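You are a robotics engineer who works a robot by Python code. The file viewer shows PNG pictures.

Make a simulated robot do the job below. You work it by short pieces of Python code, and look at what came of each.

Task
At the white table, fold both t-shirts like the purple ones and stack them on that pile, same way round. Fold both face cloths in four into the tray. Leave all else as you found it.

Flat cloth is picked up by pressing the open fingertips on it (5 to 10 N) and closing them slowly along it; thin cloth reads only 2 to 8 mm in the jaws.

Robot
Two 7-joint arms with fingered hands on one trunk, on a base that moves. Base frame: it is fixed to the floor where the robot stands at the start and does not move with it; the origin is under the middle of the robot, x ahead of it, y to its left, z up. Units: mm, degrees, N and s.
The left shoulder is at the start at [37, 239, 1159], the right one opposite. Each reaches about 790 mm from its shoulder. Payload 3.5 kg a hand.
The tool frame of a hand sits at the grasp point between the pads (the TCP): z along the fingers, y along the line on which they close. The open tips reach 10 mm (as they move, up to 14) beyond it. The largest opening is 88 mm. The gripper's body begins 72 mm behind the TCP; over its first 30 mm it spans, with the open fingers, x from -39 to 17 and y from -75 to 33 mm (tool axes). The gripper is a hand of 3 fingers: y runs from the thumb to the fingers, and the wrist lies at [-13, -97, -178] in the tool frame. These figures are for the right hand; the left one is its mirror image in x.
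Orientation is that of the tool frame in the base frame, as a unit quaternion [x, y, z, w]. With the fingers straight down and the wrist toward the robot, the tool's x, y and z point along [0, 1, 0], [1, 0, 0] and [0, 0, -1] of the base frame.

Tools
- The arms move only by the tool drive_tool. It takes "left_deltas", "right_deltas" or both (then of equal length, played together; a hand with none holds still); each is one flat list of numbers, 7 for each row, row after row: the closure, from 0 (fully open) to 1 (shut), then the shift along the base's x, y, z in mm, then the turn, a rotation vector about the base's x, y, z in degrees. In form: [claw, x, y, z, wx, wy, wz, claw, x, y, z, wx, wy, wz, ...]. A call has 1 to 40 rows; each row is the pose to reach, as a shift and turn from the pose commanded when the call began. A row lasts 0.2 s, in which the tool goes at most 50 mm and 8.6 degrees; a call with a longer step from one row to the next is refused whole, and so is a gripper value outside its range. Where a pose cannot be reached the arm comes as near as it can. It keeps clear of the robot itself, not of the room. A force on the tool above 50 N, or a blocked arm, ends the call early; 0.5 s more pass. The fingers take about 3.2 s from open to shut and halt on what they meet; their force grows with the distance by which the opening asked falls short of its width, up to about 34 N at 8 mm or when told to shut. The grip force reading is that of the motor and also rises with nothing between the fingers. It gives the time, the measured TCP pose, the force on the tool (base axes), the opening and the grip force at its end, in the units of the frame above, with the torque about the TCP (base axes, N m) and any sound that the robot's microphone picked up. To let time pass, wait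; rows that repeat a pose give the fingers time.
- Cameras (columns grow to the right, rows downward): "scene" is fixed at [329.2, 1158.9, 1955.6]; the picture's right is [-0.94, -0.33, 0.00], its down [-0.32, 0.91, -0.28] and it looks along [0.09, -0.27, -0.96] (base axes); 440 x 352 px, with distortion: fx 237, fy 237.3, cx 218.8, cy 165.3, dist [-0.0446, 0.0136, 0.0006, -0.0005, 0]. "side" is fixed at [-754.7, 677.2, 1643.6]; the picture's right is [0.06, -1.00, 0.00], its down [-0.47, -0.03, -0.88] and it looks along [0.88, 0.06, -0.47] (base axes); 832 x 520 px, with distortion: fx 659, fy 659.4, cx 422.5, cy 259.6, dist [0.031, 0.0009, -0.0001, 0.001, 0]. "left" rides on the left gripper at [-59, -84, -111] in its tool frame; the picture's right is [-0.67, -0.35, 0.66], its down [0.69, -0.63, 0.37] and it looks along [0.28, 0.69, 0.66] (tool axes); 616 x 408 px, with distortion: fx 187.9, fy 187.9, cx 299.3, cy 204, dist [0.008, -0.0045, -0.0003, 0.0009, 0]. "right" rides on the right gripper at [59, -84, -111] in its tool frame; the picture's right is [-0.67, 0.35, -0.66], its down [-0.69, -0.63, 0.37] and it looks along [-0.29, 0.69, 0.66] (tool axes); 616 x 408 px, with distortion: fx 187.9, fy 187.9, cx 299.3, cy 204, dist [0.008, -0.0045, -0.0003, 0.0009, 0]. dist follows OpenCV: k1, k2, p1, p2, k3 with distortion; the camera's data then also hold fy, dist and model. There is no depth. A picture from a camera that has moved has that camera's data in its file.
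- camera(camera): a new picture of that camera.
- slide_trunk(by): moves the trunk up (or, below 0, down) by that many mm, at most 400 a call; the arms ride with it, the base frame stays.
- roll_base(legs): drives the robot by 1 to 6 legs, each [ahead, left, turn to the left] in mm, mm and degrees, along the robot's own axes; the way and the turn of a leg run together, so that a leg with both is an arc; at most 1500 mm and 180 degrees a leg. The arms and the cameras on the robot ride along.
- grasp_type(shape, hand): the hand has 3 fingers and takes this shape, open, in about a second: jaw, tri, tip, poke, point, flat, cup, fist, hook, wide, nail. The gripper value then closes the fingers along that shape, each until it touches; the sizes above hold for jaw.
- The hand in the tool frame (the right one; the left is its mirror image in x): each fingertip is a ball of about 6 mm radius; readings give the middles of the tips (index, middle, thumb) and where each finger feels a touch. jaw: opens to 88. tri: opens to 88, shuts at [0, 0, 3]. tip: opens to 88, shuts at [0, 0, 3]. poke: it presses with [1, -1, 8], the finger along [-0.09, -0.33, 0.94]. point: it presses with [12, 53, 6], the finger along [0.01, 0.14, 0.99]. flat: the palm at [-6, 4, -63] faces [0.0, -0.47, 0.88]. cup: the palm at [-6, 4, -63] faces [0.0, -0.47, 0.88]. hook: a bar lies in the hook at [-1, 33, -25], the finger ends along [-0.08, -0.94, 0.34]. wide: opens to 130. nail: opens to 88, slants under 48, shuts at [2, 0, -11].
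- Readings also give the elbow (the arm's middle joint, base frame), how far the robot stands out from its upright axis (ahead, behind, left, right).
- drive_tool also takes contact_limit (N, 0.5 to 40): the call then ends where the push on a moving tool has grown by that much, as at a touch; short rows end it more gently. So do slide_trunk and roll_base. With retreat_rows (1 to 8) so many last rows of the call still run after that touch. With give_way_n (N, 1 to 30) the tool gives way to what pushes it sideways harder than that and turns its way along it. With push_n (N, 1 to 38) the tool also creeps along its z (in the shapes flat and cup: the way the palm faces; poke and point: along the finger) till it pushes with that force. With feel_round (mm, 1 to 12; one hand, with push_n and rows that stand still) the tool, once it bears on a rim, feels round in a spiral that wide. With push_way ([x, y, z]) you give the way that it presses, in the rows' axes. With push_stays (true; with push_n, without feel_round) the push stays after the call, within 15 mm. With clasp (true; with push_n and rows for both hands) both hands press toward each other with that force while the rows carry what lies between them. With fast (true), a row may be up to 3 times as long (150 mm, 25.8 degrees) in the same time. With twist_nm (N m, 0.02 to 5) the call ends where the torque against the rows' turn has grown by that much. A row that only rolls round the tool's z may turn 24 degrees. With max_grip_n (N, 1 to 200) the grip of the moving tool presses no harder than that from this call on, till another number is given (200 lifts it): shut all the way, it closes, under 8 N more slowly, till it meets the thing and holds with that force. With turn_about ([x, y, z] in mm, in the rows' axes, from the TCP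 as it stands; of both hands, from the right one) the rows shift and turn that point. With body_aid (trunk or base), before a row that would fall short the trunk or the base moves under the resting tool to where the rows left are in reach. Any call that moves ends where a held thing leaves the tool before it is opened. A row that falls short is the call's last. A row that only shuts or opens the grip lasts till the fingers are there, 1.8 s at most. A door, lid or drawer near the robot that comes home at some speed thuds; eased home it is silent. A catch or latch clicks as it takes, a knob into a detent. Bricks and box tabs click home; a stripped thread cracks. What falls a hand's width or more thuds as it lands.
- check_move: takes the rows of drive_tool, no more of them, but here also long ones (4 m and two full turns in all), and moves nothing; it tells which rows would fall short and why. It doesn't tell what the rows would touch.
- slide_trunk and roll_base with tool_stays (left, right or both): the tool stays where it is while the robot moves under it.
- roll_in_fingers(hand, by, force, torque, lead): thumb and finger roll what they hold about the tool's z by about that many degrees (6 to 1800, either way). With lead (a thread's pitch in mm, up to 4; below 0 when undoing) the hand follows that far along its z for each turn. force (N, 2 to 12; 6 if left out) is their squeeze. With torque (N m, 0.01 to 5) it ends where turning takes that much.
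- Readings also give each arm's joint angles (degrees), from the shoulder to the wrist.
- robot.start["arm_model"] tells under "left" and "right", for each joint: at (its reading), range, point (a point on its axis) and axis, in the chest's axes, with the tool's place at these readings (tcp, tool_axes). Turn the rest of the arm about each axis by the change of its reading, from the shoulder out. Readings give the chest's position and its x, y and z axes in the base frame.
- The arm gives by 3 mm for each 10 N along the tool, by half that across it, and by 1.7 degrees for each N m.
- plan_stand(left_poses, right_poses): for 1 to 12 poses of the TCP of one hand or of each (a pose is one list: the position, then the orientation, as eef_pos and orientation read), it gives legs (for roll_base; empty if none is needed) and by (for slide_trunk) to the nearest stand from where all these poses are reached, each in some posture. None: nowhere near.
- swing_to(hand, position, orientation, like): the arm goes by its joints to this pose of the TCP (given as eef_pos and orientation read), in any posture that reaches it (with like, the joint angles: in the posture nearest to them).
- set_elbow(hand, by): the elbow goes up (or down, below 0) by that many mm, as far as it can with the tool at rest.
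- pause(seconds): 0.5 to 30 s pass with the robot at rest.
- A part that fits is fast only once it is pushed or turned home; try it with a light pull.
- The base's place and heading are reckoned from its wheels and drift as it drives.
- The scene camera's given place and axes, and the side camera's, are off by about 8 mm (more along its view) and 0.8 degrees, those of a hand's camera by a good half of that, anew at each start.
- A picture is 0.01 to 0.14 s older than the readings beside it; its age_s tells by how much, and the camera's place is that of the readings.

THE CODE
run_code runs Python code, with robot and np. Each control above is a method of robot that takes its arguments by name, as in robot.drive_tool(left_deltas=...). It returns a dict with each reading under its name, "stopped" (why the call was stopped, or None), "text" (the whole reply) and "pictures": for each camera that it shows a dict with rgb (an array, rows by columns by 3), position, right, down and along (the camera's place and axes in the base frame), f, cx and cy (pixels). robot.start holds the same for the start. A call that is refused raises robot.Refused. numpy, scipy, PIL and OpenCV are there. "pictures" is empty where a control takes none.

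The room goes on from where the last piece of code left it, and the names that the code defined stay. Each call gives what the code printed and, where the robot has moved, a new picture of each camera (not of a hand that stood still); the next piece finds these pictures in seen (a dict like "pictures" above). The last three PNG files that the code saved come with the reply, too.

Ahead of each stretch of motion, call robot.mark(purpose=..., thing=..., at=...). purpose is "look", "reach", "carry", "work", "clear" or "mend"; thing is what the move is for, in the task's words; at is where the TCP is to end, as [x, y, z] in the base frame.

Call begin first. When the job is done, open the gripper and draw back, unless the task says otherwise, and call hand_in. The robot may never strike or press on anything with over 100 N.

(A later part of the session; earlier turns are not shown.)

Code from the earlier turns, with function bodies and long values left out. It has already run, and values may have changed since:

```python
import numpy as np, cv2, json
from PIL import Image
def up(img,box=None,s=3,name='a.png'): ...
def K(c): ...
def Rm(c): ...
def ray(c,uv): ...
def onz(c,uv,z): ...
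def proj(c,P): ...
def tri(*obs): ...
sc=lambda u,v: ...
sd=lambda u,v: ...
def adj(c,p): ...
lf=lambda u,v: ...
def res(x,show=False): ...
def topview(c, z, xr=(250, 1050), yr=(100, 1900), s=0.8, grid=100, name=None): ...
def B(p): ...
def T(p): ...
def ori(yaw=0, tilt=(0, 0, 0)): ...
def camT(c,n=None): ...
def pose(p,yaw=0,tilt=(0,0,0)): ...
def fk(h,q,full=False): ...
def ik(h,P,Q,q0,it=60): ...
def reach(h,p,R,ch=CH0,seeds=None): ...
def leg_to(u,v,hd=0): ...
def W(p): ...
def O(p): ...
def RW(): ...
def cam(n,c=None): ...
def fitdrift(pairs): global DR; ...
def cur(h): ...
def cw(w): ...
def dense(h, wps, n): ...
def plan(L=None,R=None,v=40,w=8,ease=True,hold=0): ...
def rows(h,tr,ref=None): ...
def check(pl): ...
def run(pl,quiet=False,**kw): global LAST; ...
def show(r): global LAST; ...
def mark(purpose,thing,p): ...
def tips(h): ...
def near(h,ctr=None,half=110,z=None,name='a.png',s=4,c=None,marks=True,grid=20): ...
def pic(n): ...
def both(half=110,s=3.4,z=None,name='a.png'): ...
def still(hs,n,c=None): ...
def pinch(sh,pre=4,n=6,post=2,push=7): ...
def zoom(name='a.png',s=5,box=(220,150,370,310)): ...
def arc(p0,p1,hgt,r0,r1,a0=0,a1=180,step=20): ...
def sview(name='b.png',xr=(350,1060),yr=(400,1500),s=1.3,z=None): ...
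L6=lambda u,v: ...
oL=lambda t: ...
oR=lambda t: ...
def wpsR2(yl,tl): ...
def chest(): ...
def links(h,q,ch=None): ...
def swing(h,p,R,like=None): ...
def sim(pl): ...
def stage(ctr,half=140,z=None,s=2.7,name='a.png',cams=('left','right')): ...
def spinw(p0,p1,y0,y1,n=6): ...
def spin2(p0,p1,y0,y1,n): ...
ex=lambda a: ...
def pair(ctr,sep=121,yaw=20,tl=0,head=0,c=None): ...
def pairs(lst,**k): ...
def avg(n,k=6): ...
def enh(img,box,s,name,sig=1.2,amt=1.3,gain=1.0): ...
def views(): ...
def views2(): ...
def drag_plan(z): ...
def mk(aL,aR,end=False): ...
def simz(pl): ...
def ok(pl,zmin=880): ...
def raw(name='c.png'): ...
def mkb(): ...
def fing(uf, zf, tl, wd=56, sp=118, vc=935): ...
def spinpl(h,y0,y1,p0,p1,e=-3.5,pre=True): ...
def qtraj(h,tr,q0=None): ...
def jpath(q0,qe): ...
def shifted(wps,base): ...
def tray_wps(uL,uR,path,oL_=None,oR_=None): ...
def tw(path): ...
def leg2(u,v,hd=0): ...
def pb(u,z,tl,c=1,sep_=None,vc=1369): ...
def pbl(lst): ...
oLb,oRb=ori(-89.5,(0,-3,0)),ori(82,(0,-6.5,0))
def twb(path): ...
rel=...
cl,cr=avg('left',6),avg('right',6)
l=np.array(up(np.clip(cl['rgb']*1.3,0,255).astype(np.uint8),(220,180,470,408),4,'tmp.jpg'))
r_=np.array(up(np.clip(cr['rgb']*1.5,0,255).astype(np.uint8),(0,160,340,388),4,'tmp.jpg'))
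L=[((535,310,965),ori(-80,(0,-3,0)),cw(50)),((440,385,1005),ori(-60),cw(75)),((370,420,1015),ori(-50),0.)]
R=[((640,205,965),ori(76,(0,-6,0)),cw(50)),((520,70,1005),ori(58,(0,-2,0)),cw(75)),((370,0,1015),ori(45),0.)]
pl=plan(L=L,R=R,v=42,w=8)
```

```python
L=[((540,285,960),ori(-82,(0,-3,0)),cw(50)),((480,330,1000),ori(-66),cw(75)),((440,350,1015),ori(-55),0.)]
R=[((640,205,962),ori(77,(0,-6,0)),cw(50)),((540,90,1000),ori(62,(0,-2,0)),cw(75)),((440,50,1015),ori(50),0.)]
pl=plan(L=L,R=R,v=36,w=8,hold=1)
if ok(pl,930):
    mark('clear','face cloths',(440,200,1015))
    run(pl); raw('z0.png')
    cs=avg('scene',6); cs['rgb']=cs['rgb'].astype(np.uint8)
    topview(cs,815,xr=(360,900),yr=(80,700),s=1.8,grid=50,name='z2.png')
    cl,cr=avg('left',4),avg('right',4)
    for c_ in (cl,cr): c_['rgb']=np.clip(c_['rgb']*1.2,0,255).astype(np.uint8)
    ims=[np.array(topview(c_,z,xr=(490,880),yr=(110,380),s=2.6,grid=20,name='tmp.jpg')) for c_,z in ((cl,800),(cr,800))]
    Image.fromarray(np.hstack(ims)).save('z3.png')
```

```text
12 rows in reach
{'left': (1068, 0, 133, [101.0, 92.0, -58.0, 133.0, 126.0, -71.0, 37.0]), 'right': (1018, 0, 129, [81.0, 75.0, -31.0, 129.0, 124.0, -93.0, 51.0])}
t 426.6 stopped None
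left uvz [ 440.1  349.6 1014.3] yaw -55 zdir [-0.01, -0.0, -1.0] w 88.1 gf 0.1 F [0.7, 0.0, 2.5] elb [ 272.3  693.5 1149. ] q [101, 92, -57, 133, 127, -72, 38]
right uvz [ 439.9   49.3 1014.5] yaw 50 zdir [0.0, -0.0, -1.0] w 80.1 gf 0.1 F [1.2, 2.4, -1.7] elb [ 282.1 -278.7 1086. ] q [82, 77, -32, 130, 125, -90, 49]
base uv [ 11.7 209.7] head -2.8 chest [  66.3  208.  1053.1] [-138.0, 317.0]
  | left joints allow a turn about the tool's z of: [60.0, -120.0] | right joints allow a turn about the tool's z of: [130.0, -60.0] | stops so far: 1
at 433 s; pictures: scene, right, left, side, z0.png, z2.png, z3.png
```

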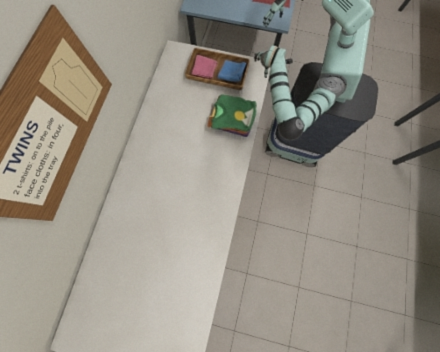

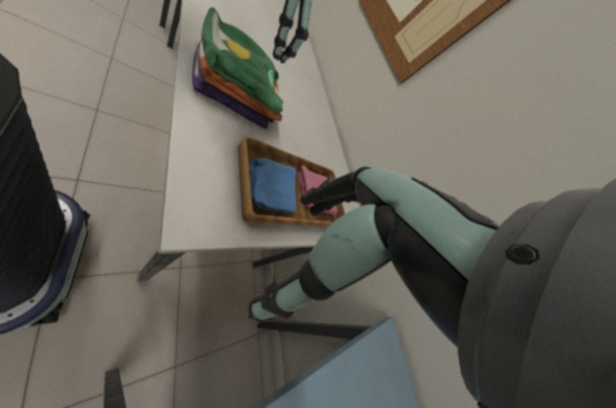

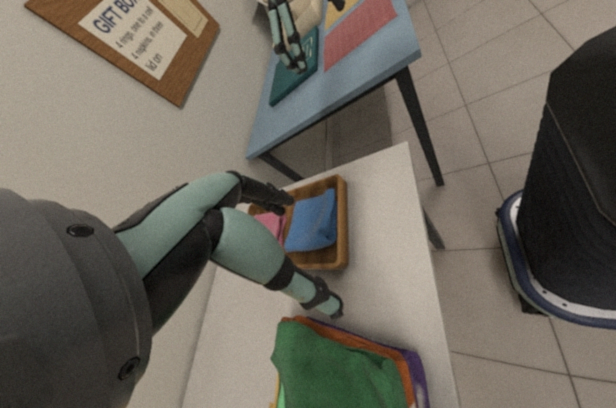

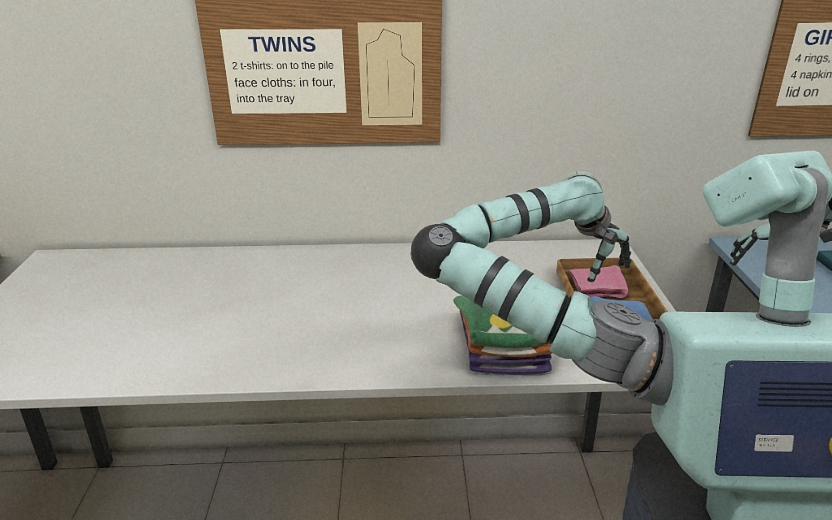

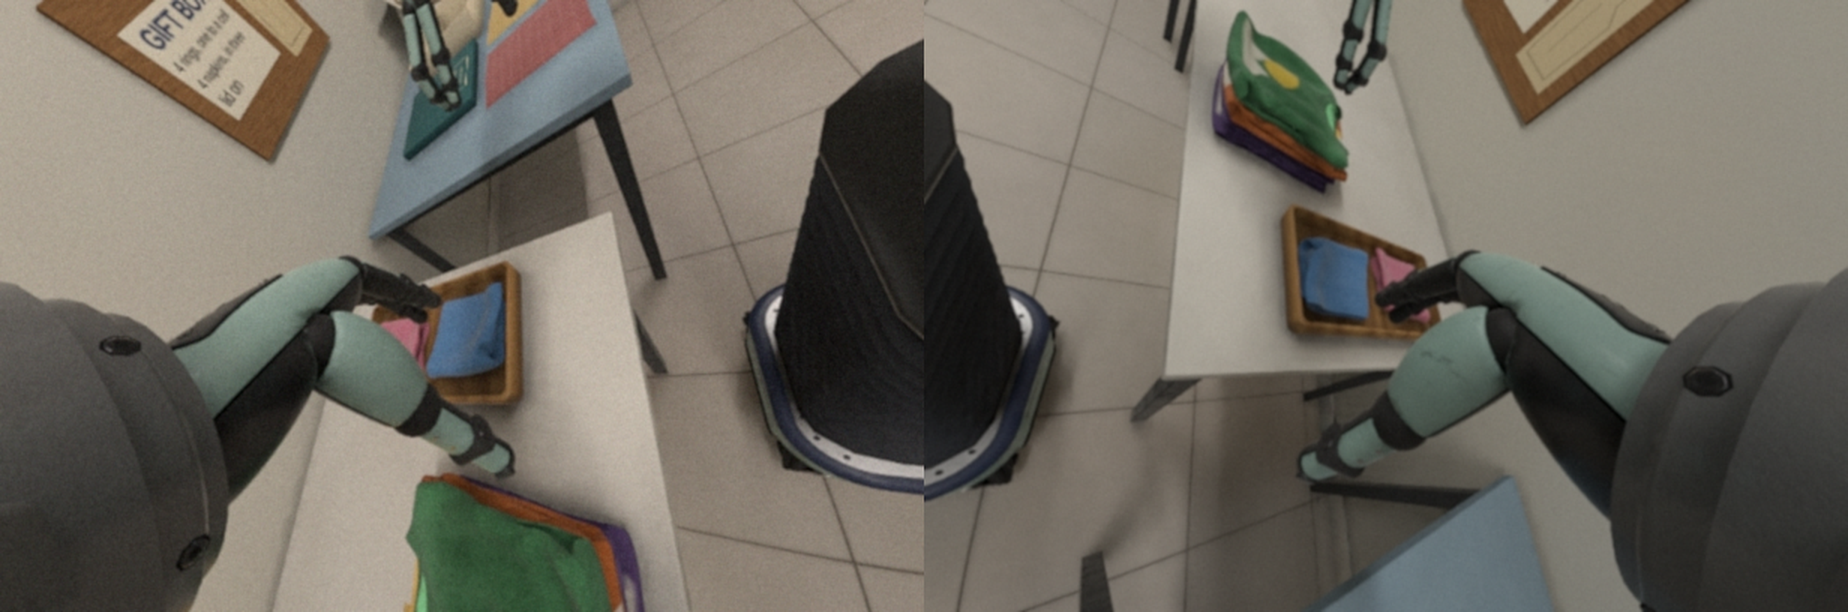

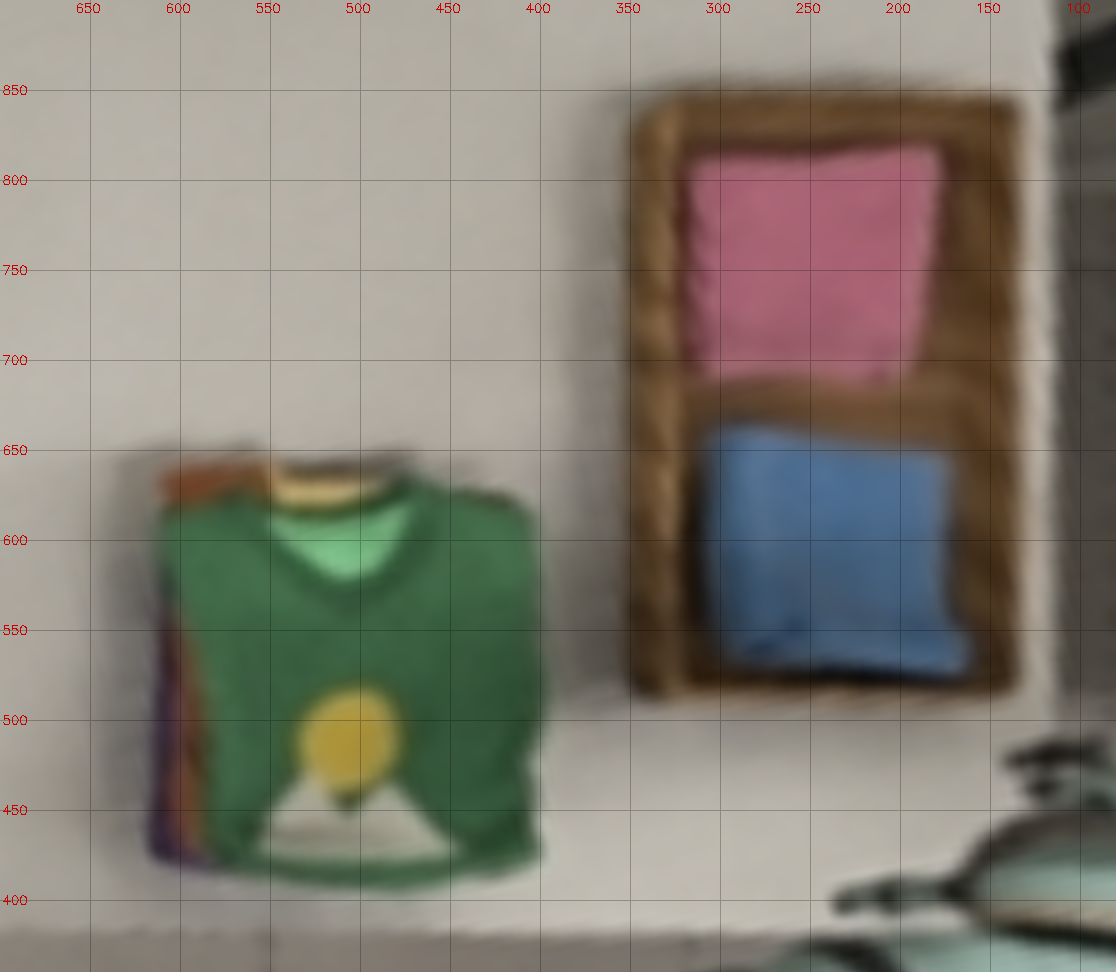

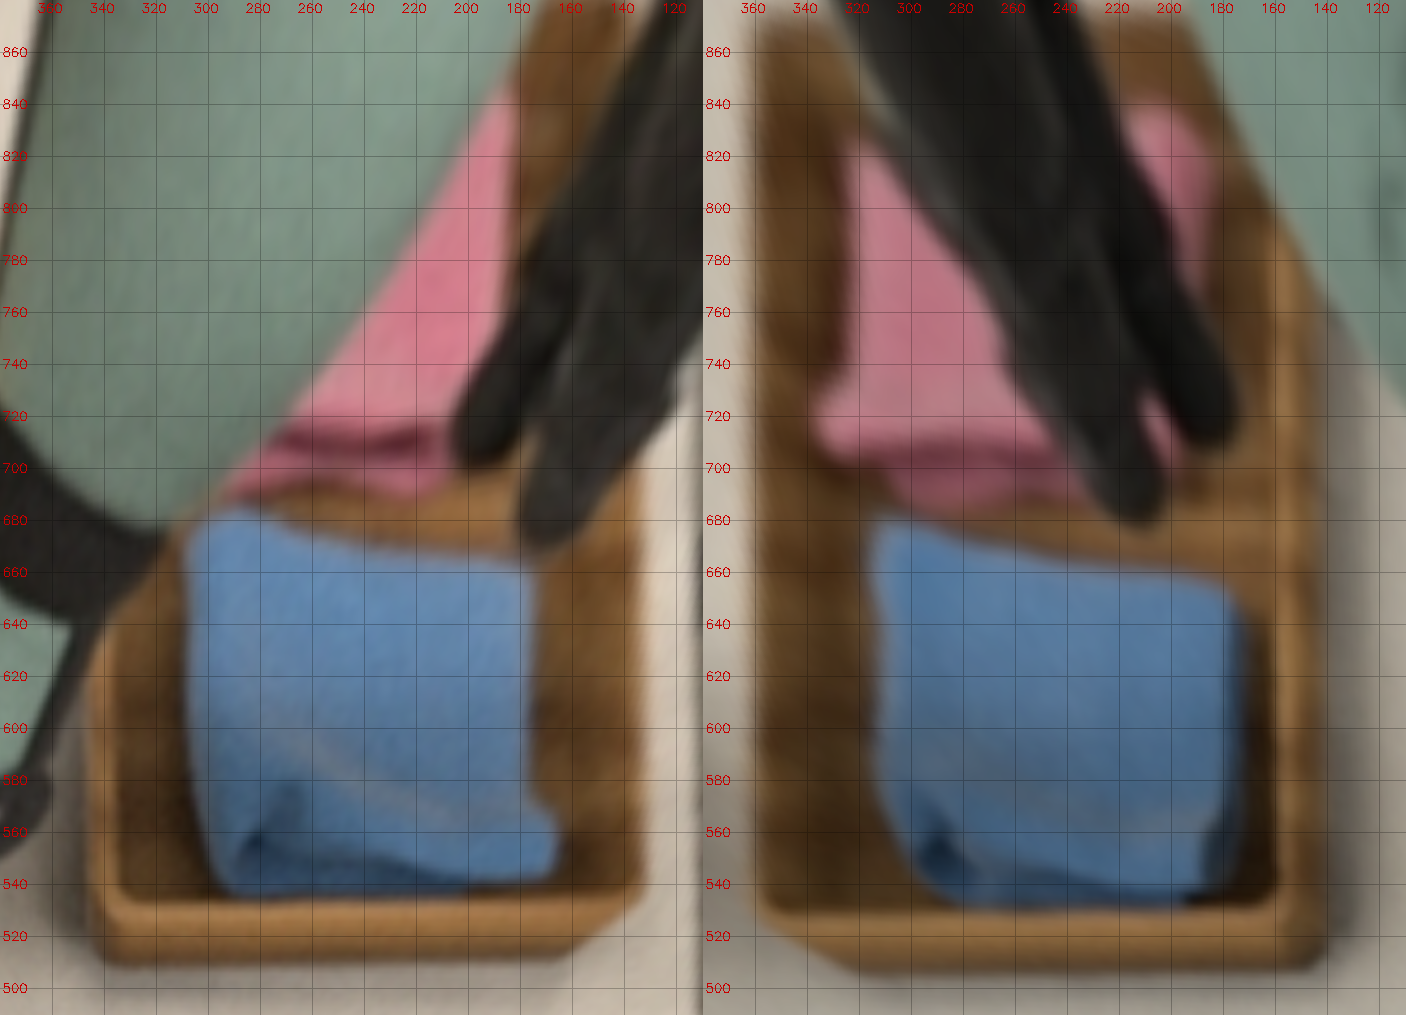

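```python
s0=robot.start['pictures']['scene']['rgb']; s1=avg('scene',4)['rgb'].astype(np.uint8)
Image.fromarray(np.hstack([s0,s1])).resize((1760,704),Image.LANCZOS).save('z0.png')
a=np.array(up(s0,(160,0,310,150),6,'tmp.jpg')); b=np.array(up(s1,(160,0,310,150),6,'tmp.jpg'))
Image.fromarray(np.hstack([a,b])).save('z2.png')
cr=avg('right',6); cl=avg('left',6)
a=np.array(up(np.clip(cr['rgb']*1.35,0,255).astype(np.uint8),(170,0,310,140),6,'tmp.jpg')); b=np.array(up(np.clip(cl['rgb']*1.2,0,255).astype(np.uint8),(260,268,440,408),6,'tmp.jpg'))
Image.fromarray(np.hstack([a,b])).save('z3.png')
```

```text
at 441 s; pictures: z0.png, z2.png, z3.png
```

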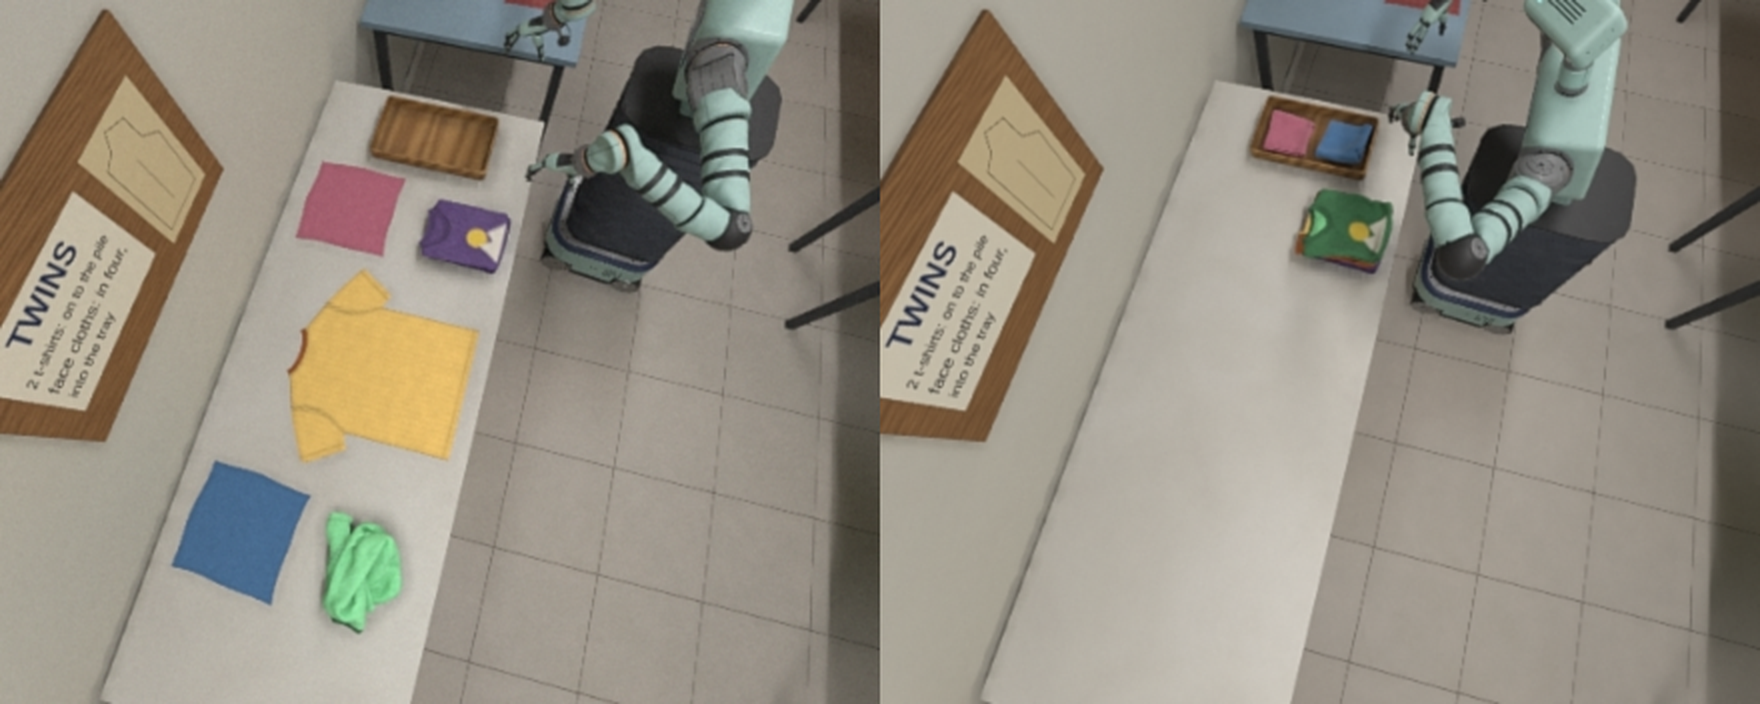

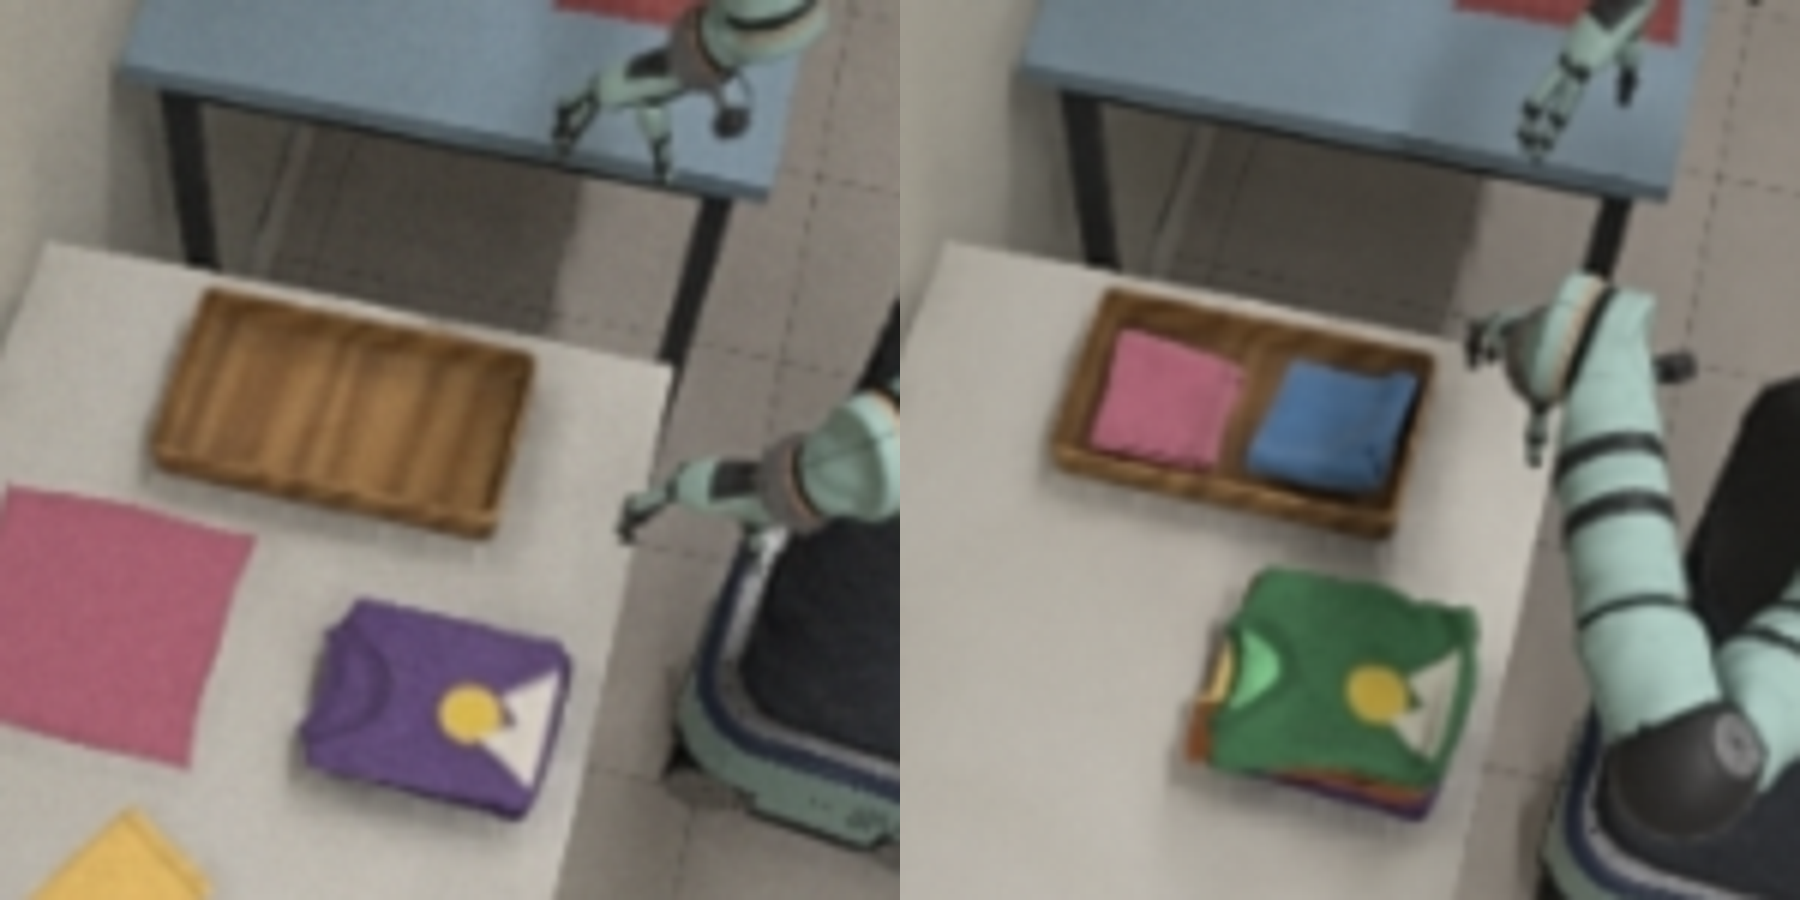

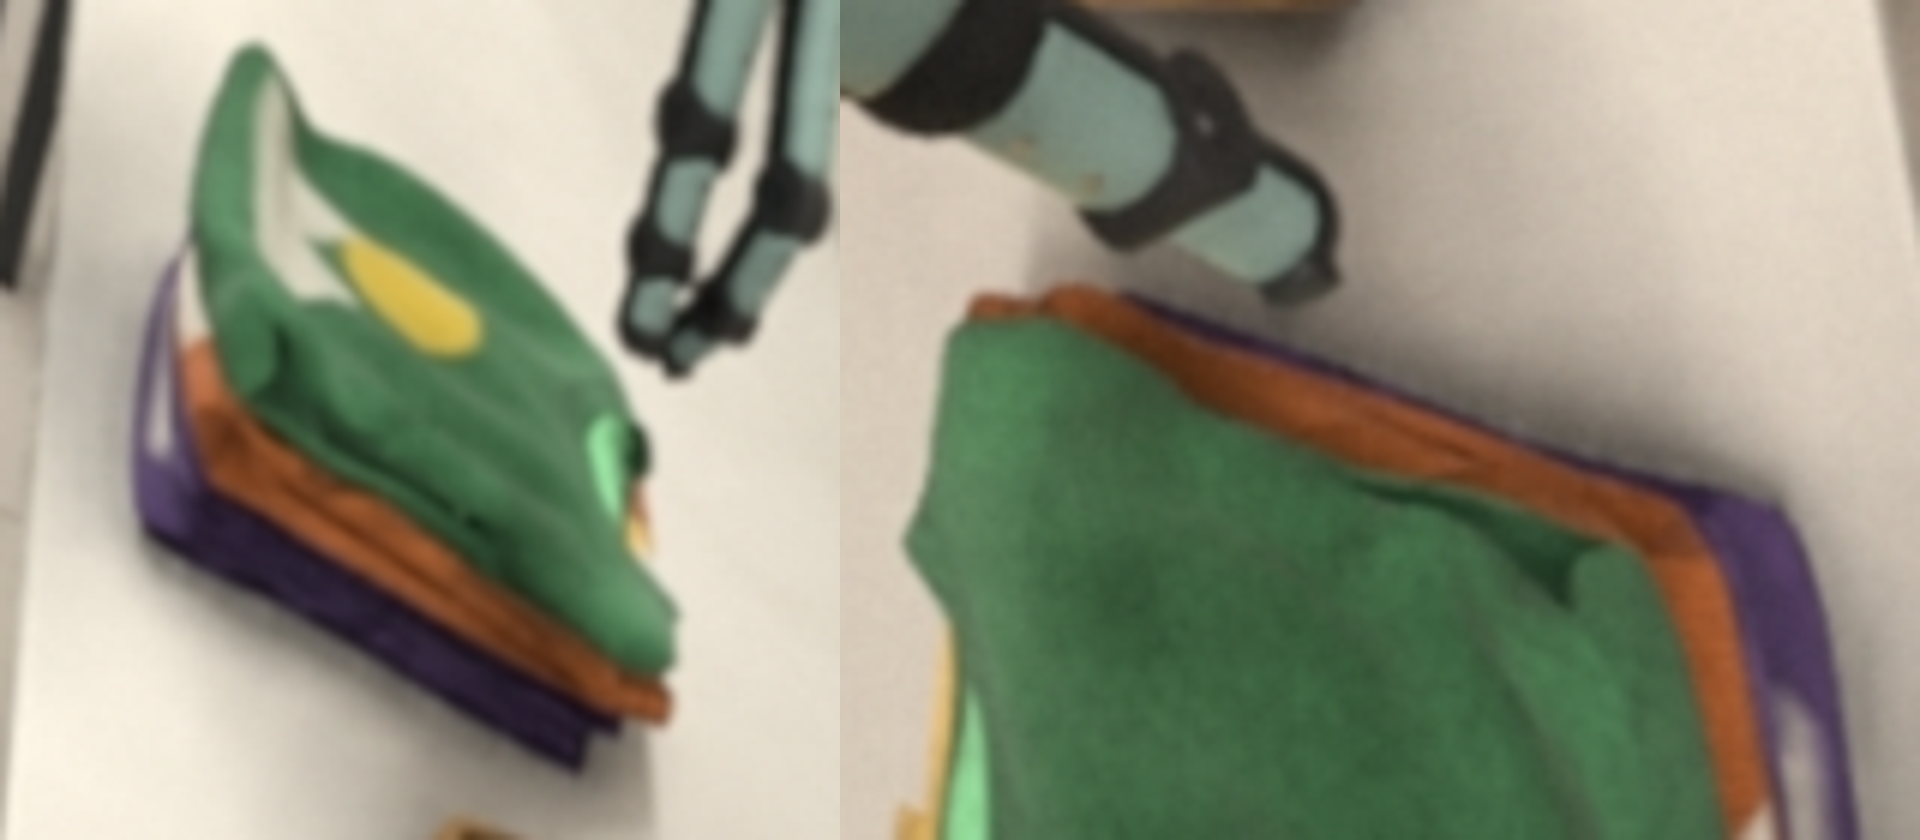

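```python
cs=avg('scene',6); cr=avg('right',6); cl=avg('left',6); cd=avg('side',4)
def cen(c,box,fn):
    x0,y0,x1,y1=box; a=c['rgb'][y0:y1,x0:x1].astype(float); m=fn(a); ys,xs=np.nonzero(m); return (x0+xs.mean(),y0+ys.mean())
sun=lambda a:(a[...,0]>110)&(a[...,1]>95)&(a[...,2]<0.6*a[...,0])&(a[...,1]>0.75*a[...,0])
ps=cen(cs,(232,108,246,122),sun); pr=cen(cr,(222,36,254,62),sun); print(ps,pr,'sun',tri((cs,ps),(cr,pr)))
print('lip left',tri((cr,(212,7.5)),(cd,(474,331))))
print('lip right',tri((cr,(212,50)),(cl,(389,361))))
print('lip mid',tri((cr,(211,28)),(cd,(505,333))))
a=np.array(up(np.clip(cd['rgb'],0,255).astype(np.uint8),(440,285,570,385),8,'tmp.jpg')); b=np.array(up(robot.start['pictures']['side']['rgb'],(440,285,570,385),8,'tmp.jpg'))
Image.fromarray(np.hstack([a,b])).resize((1872,720)).save('z0.png')
```

```text
(np.float64(239.1184210526316), np.float64(115.22368421052632)) (np.float64(238.13425925925927), np.float64(49.48148148148148)) sun (array([484.4, 537.8, 872.8]), [1.5, 1.5])
lip left (array([421.2, 601.3, 886.1]), [2.7, 2.7])
lip right (array([418.6, 441.6, 890.6]), [0.2, 0.2])
lip mid (array([422.1, 537.5, 879. ]), [2.7, 2.7])
at 449 s; pictures: z0.png
```

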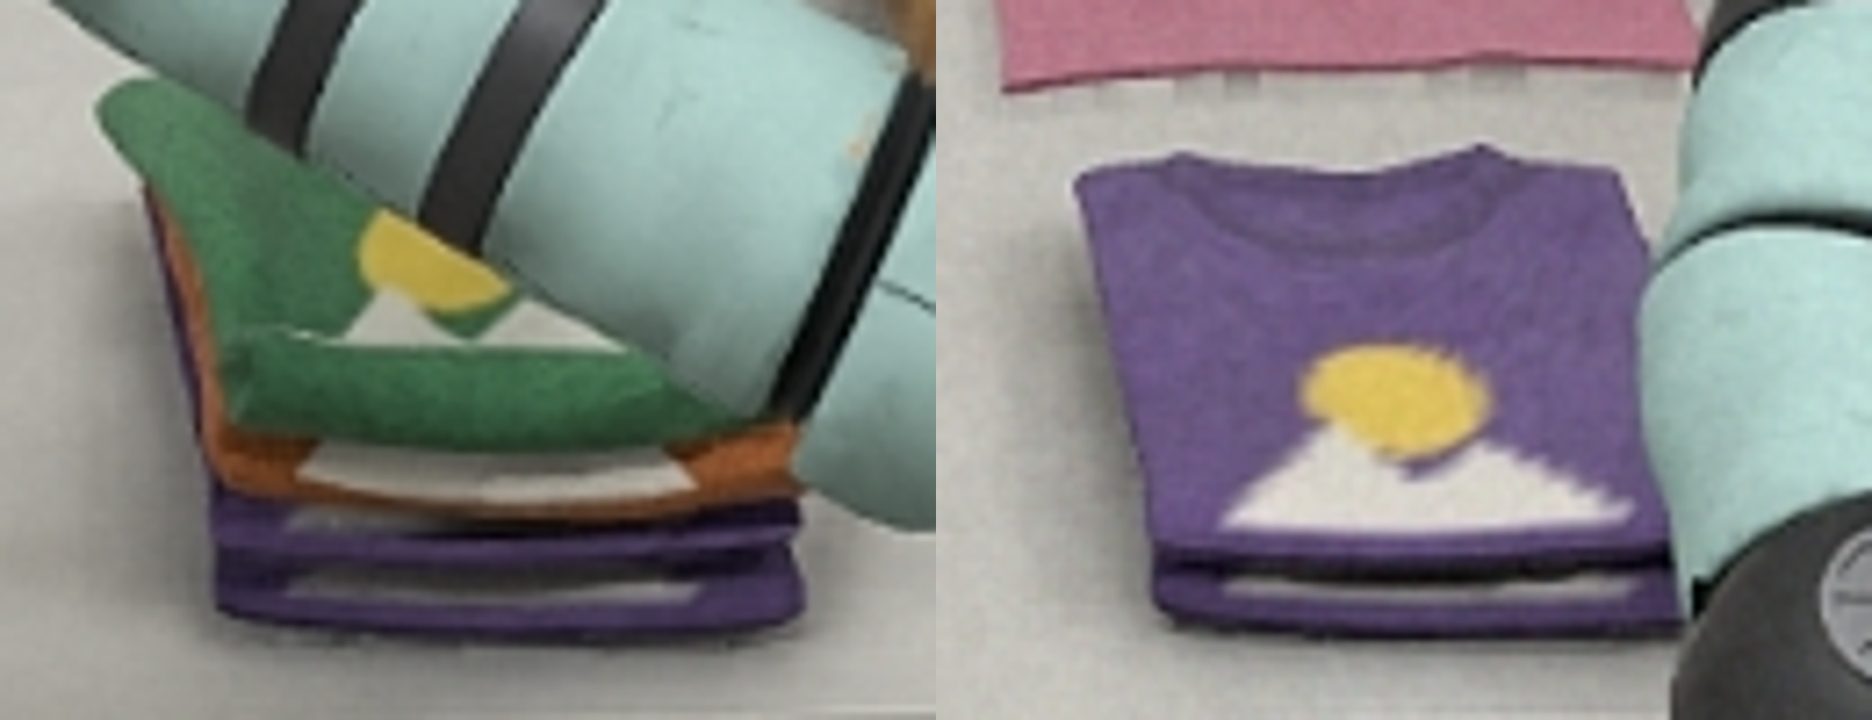

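Request:
hand_in()

```text
Handed in.
```

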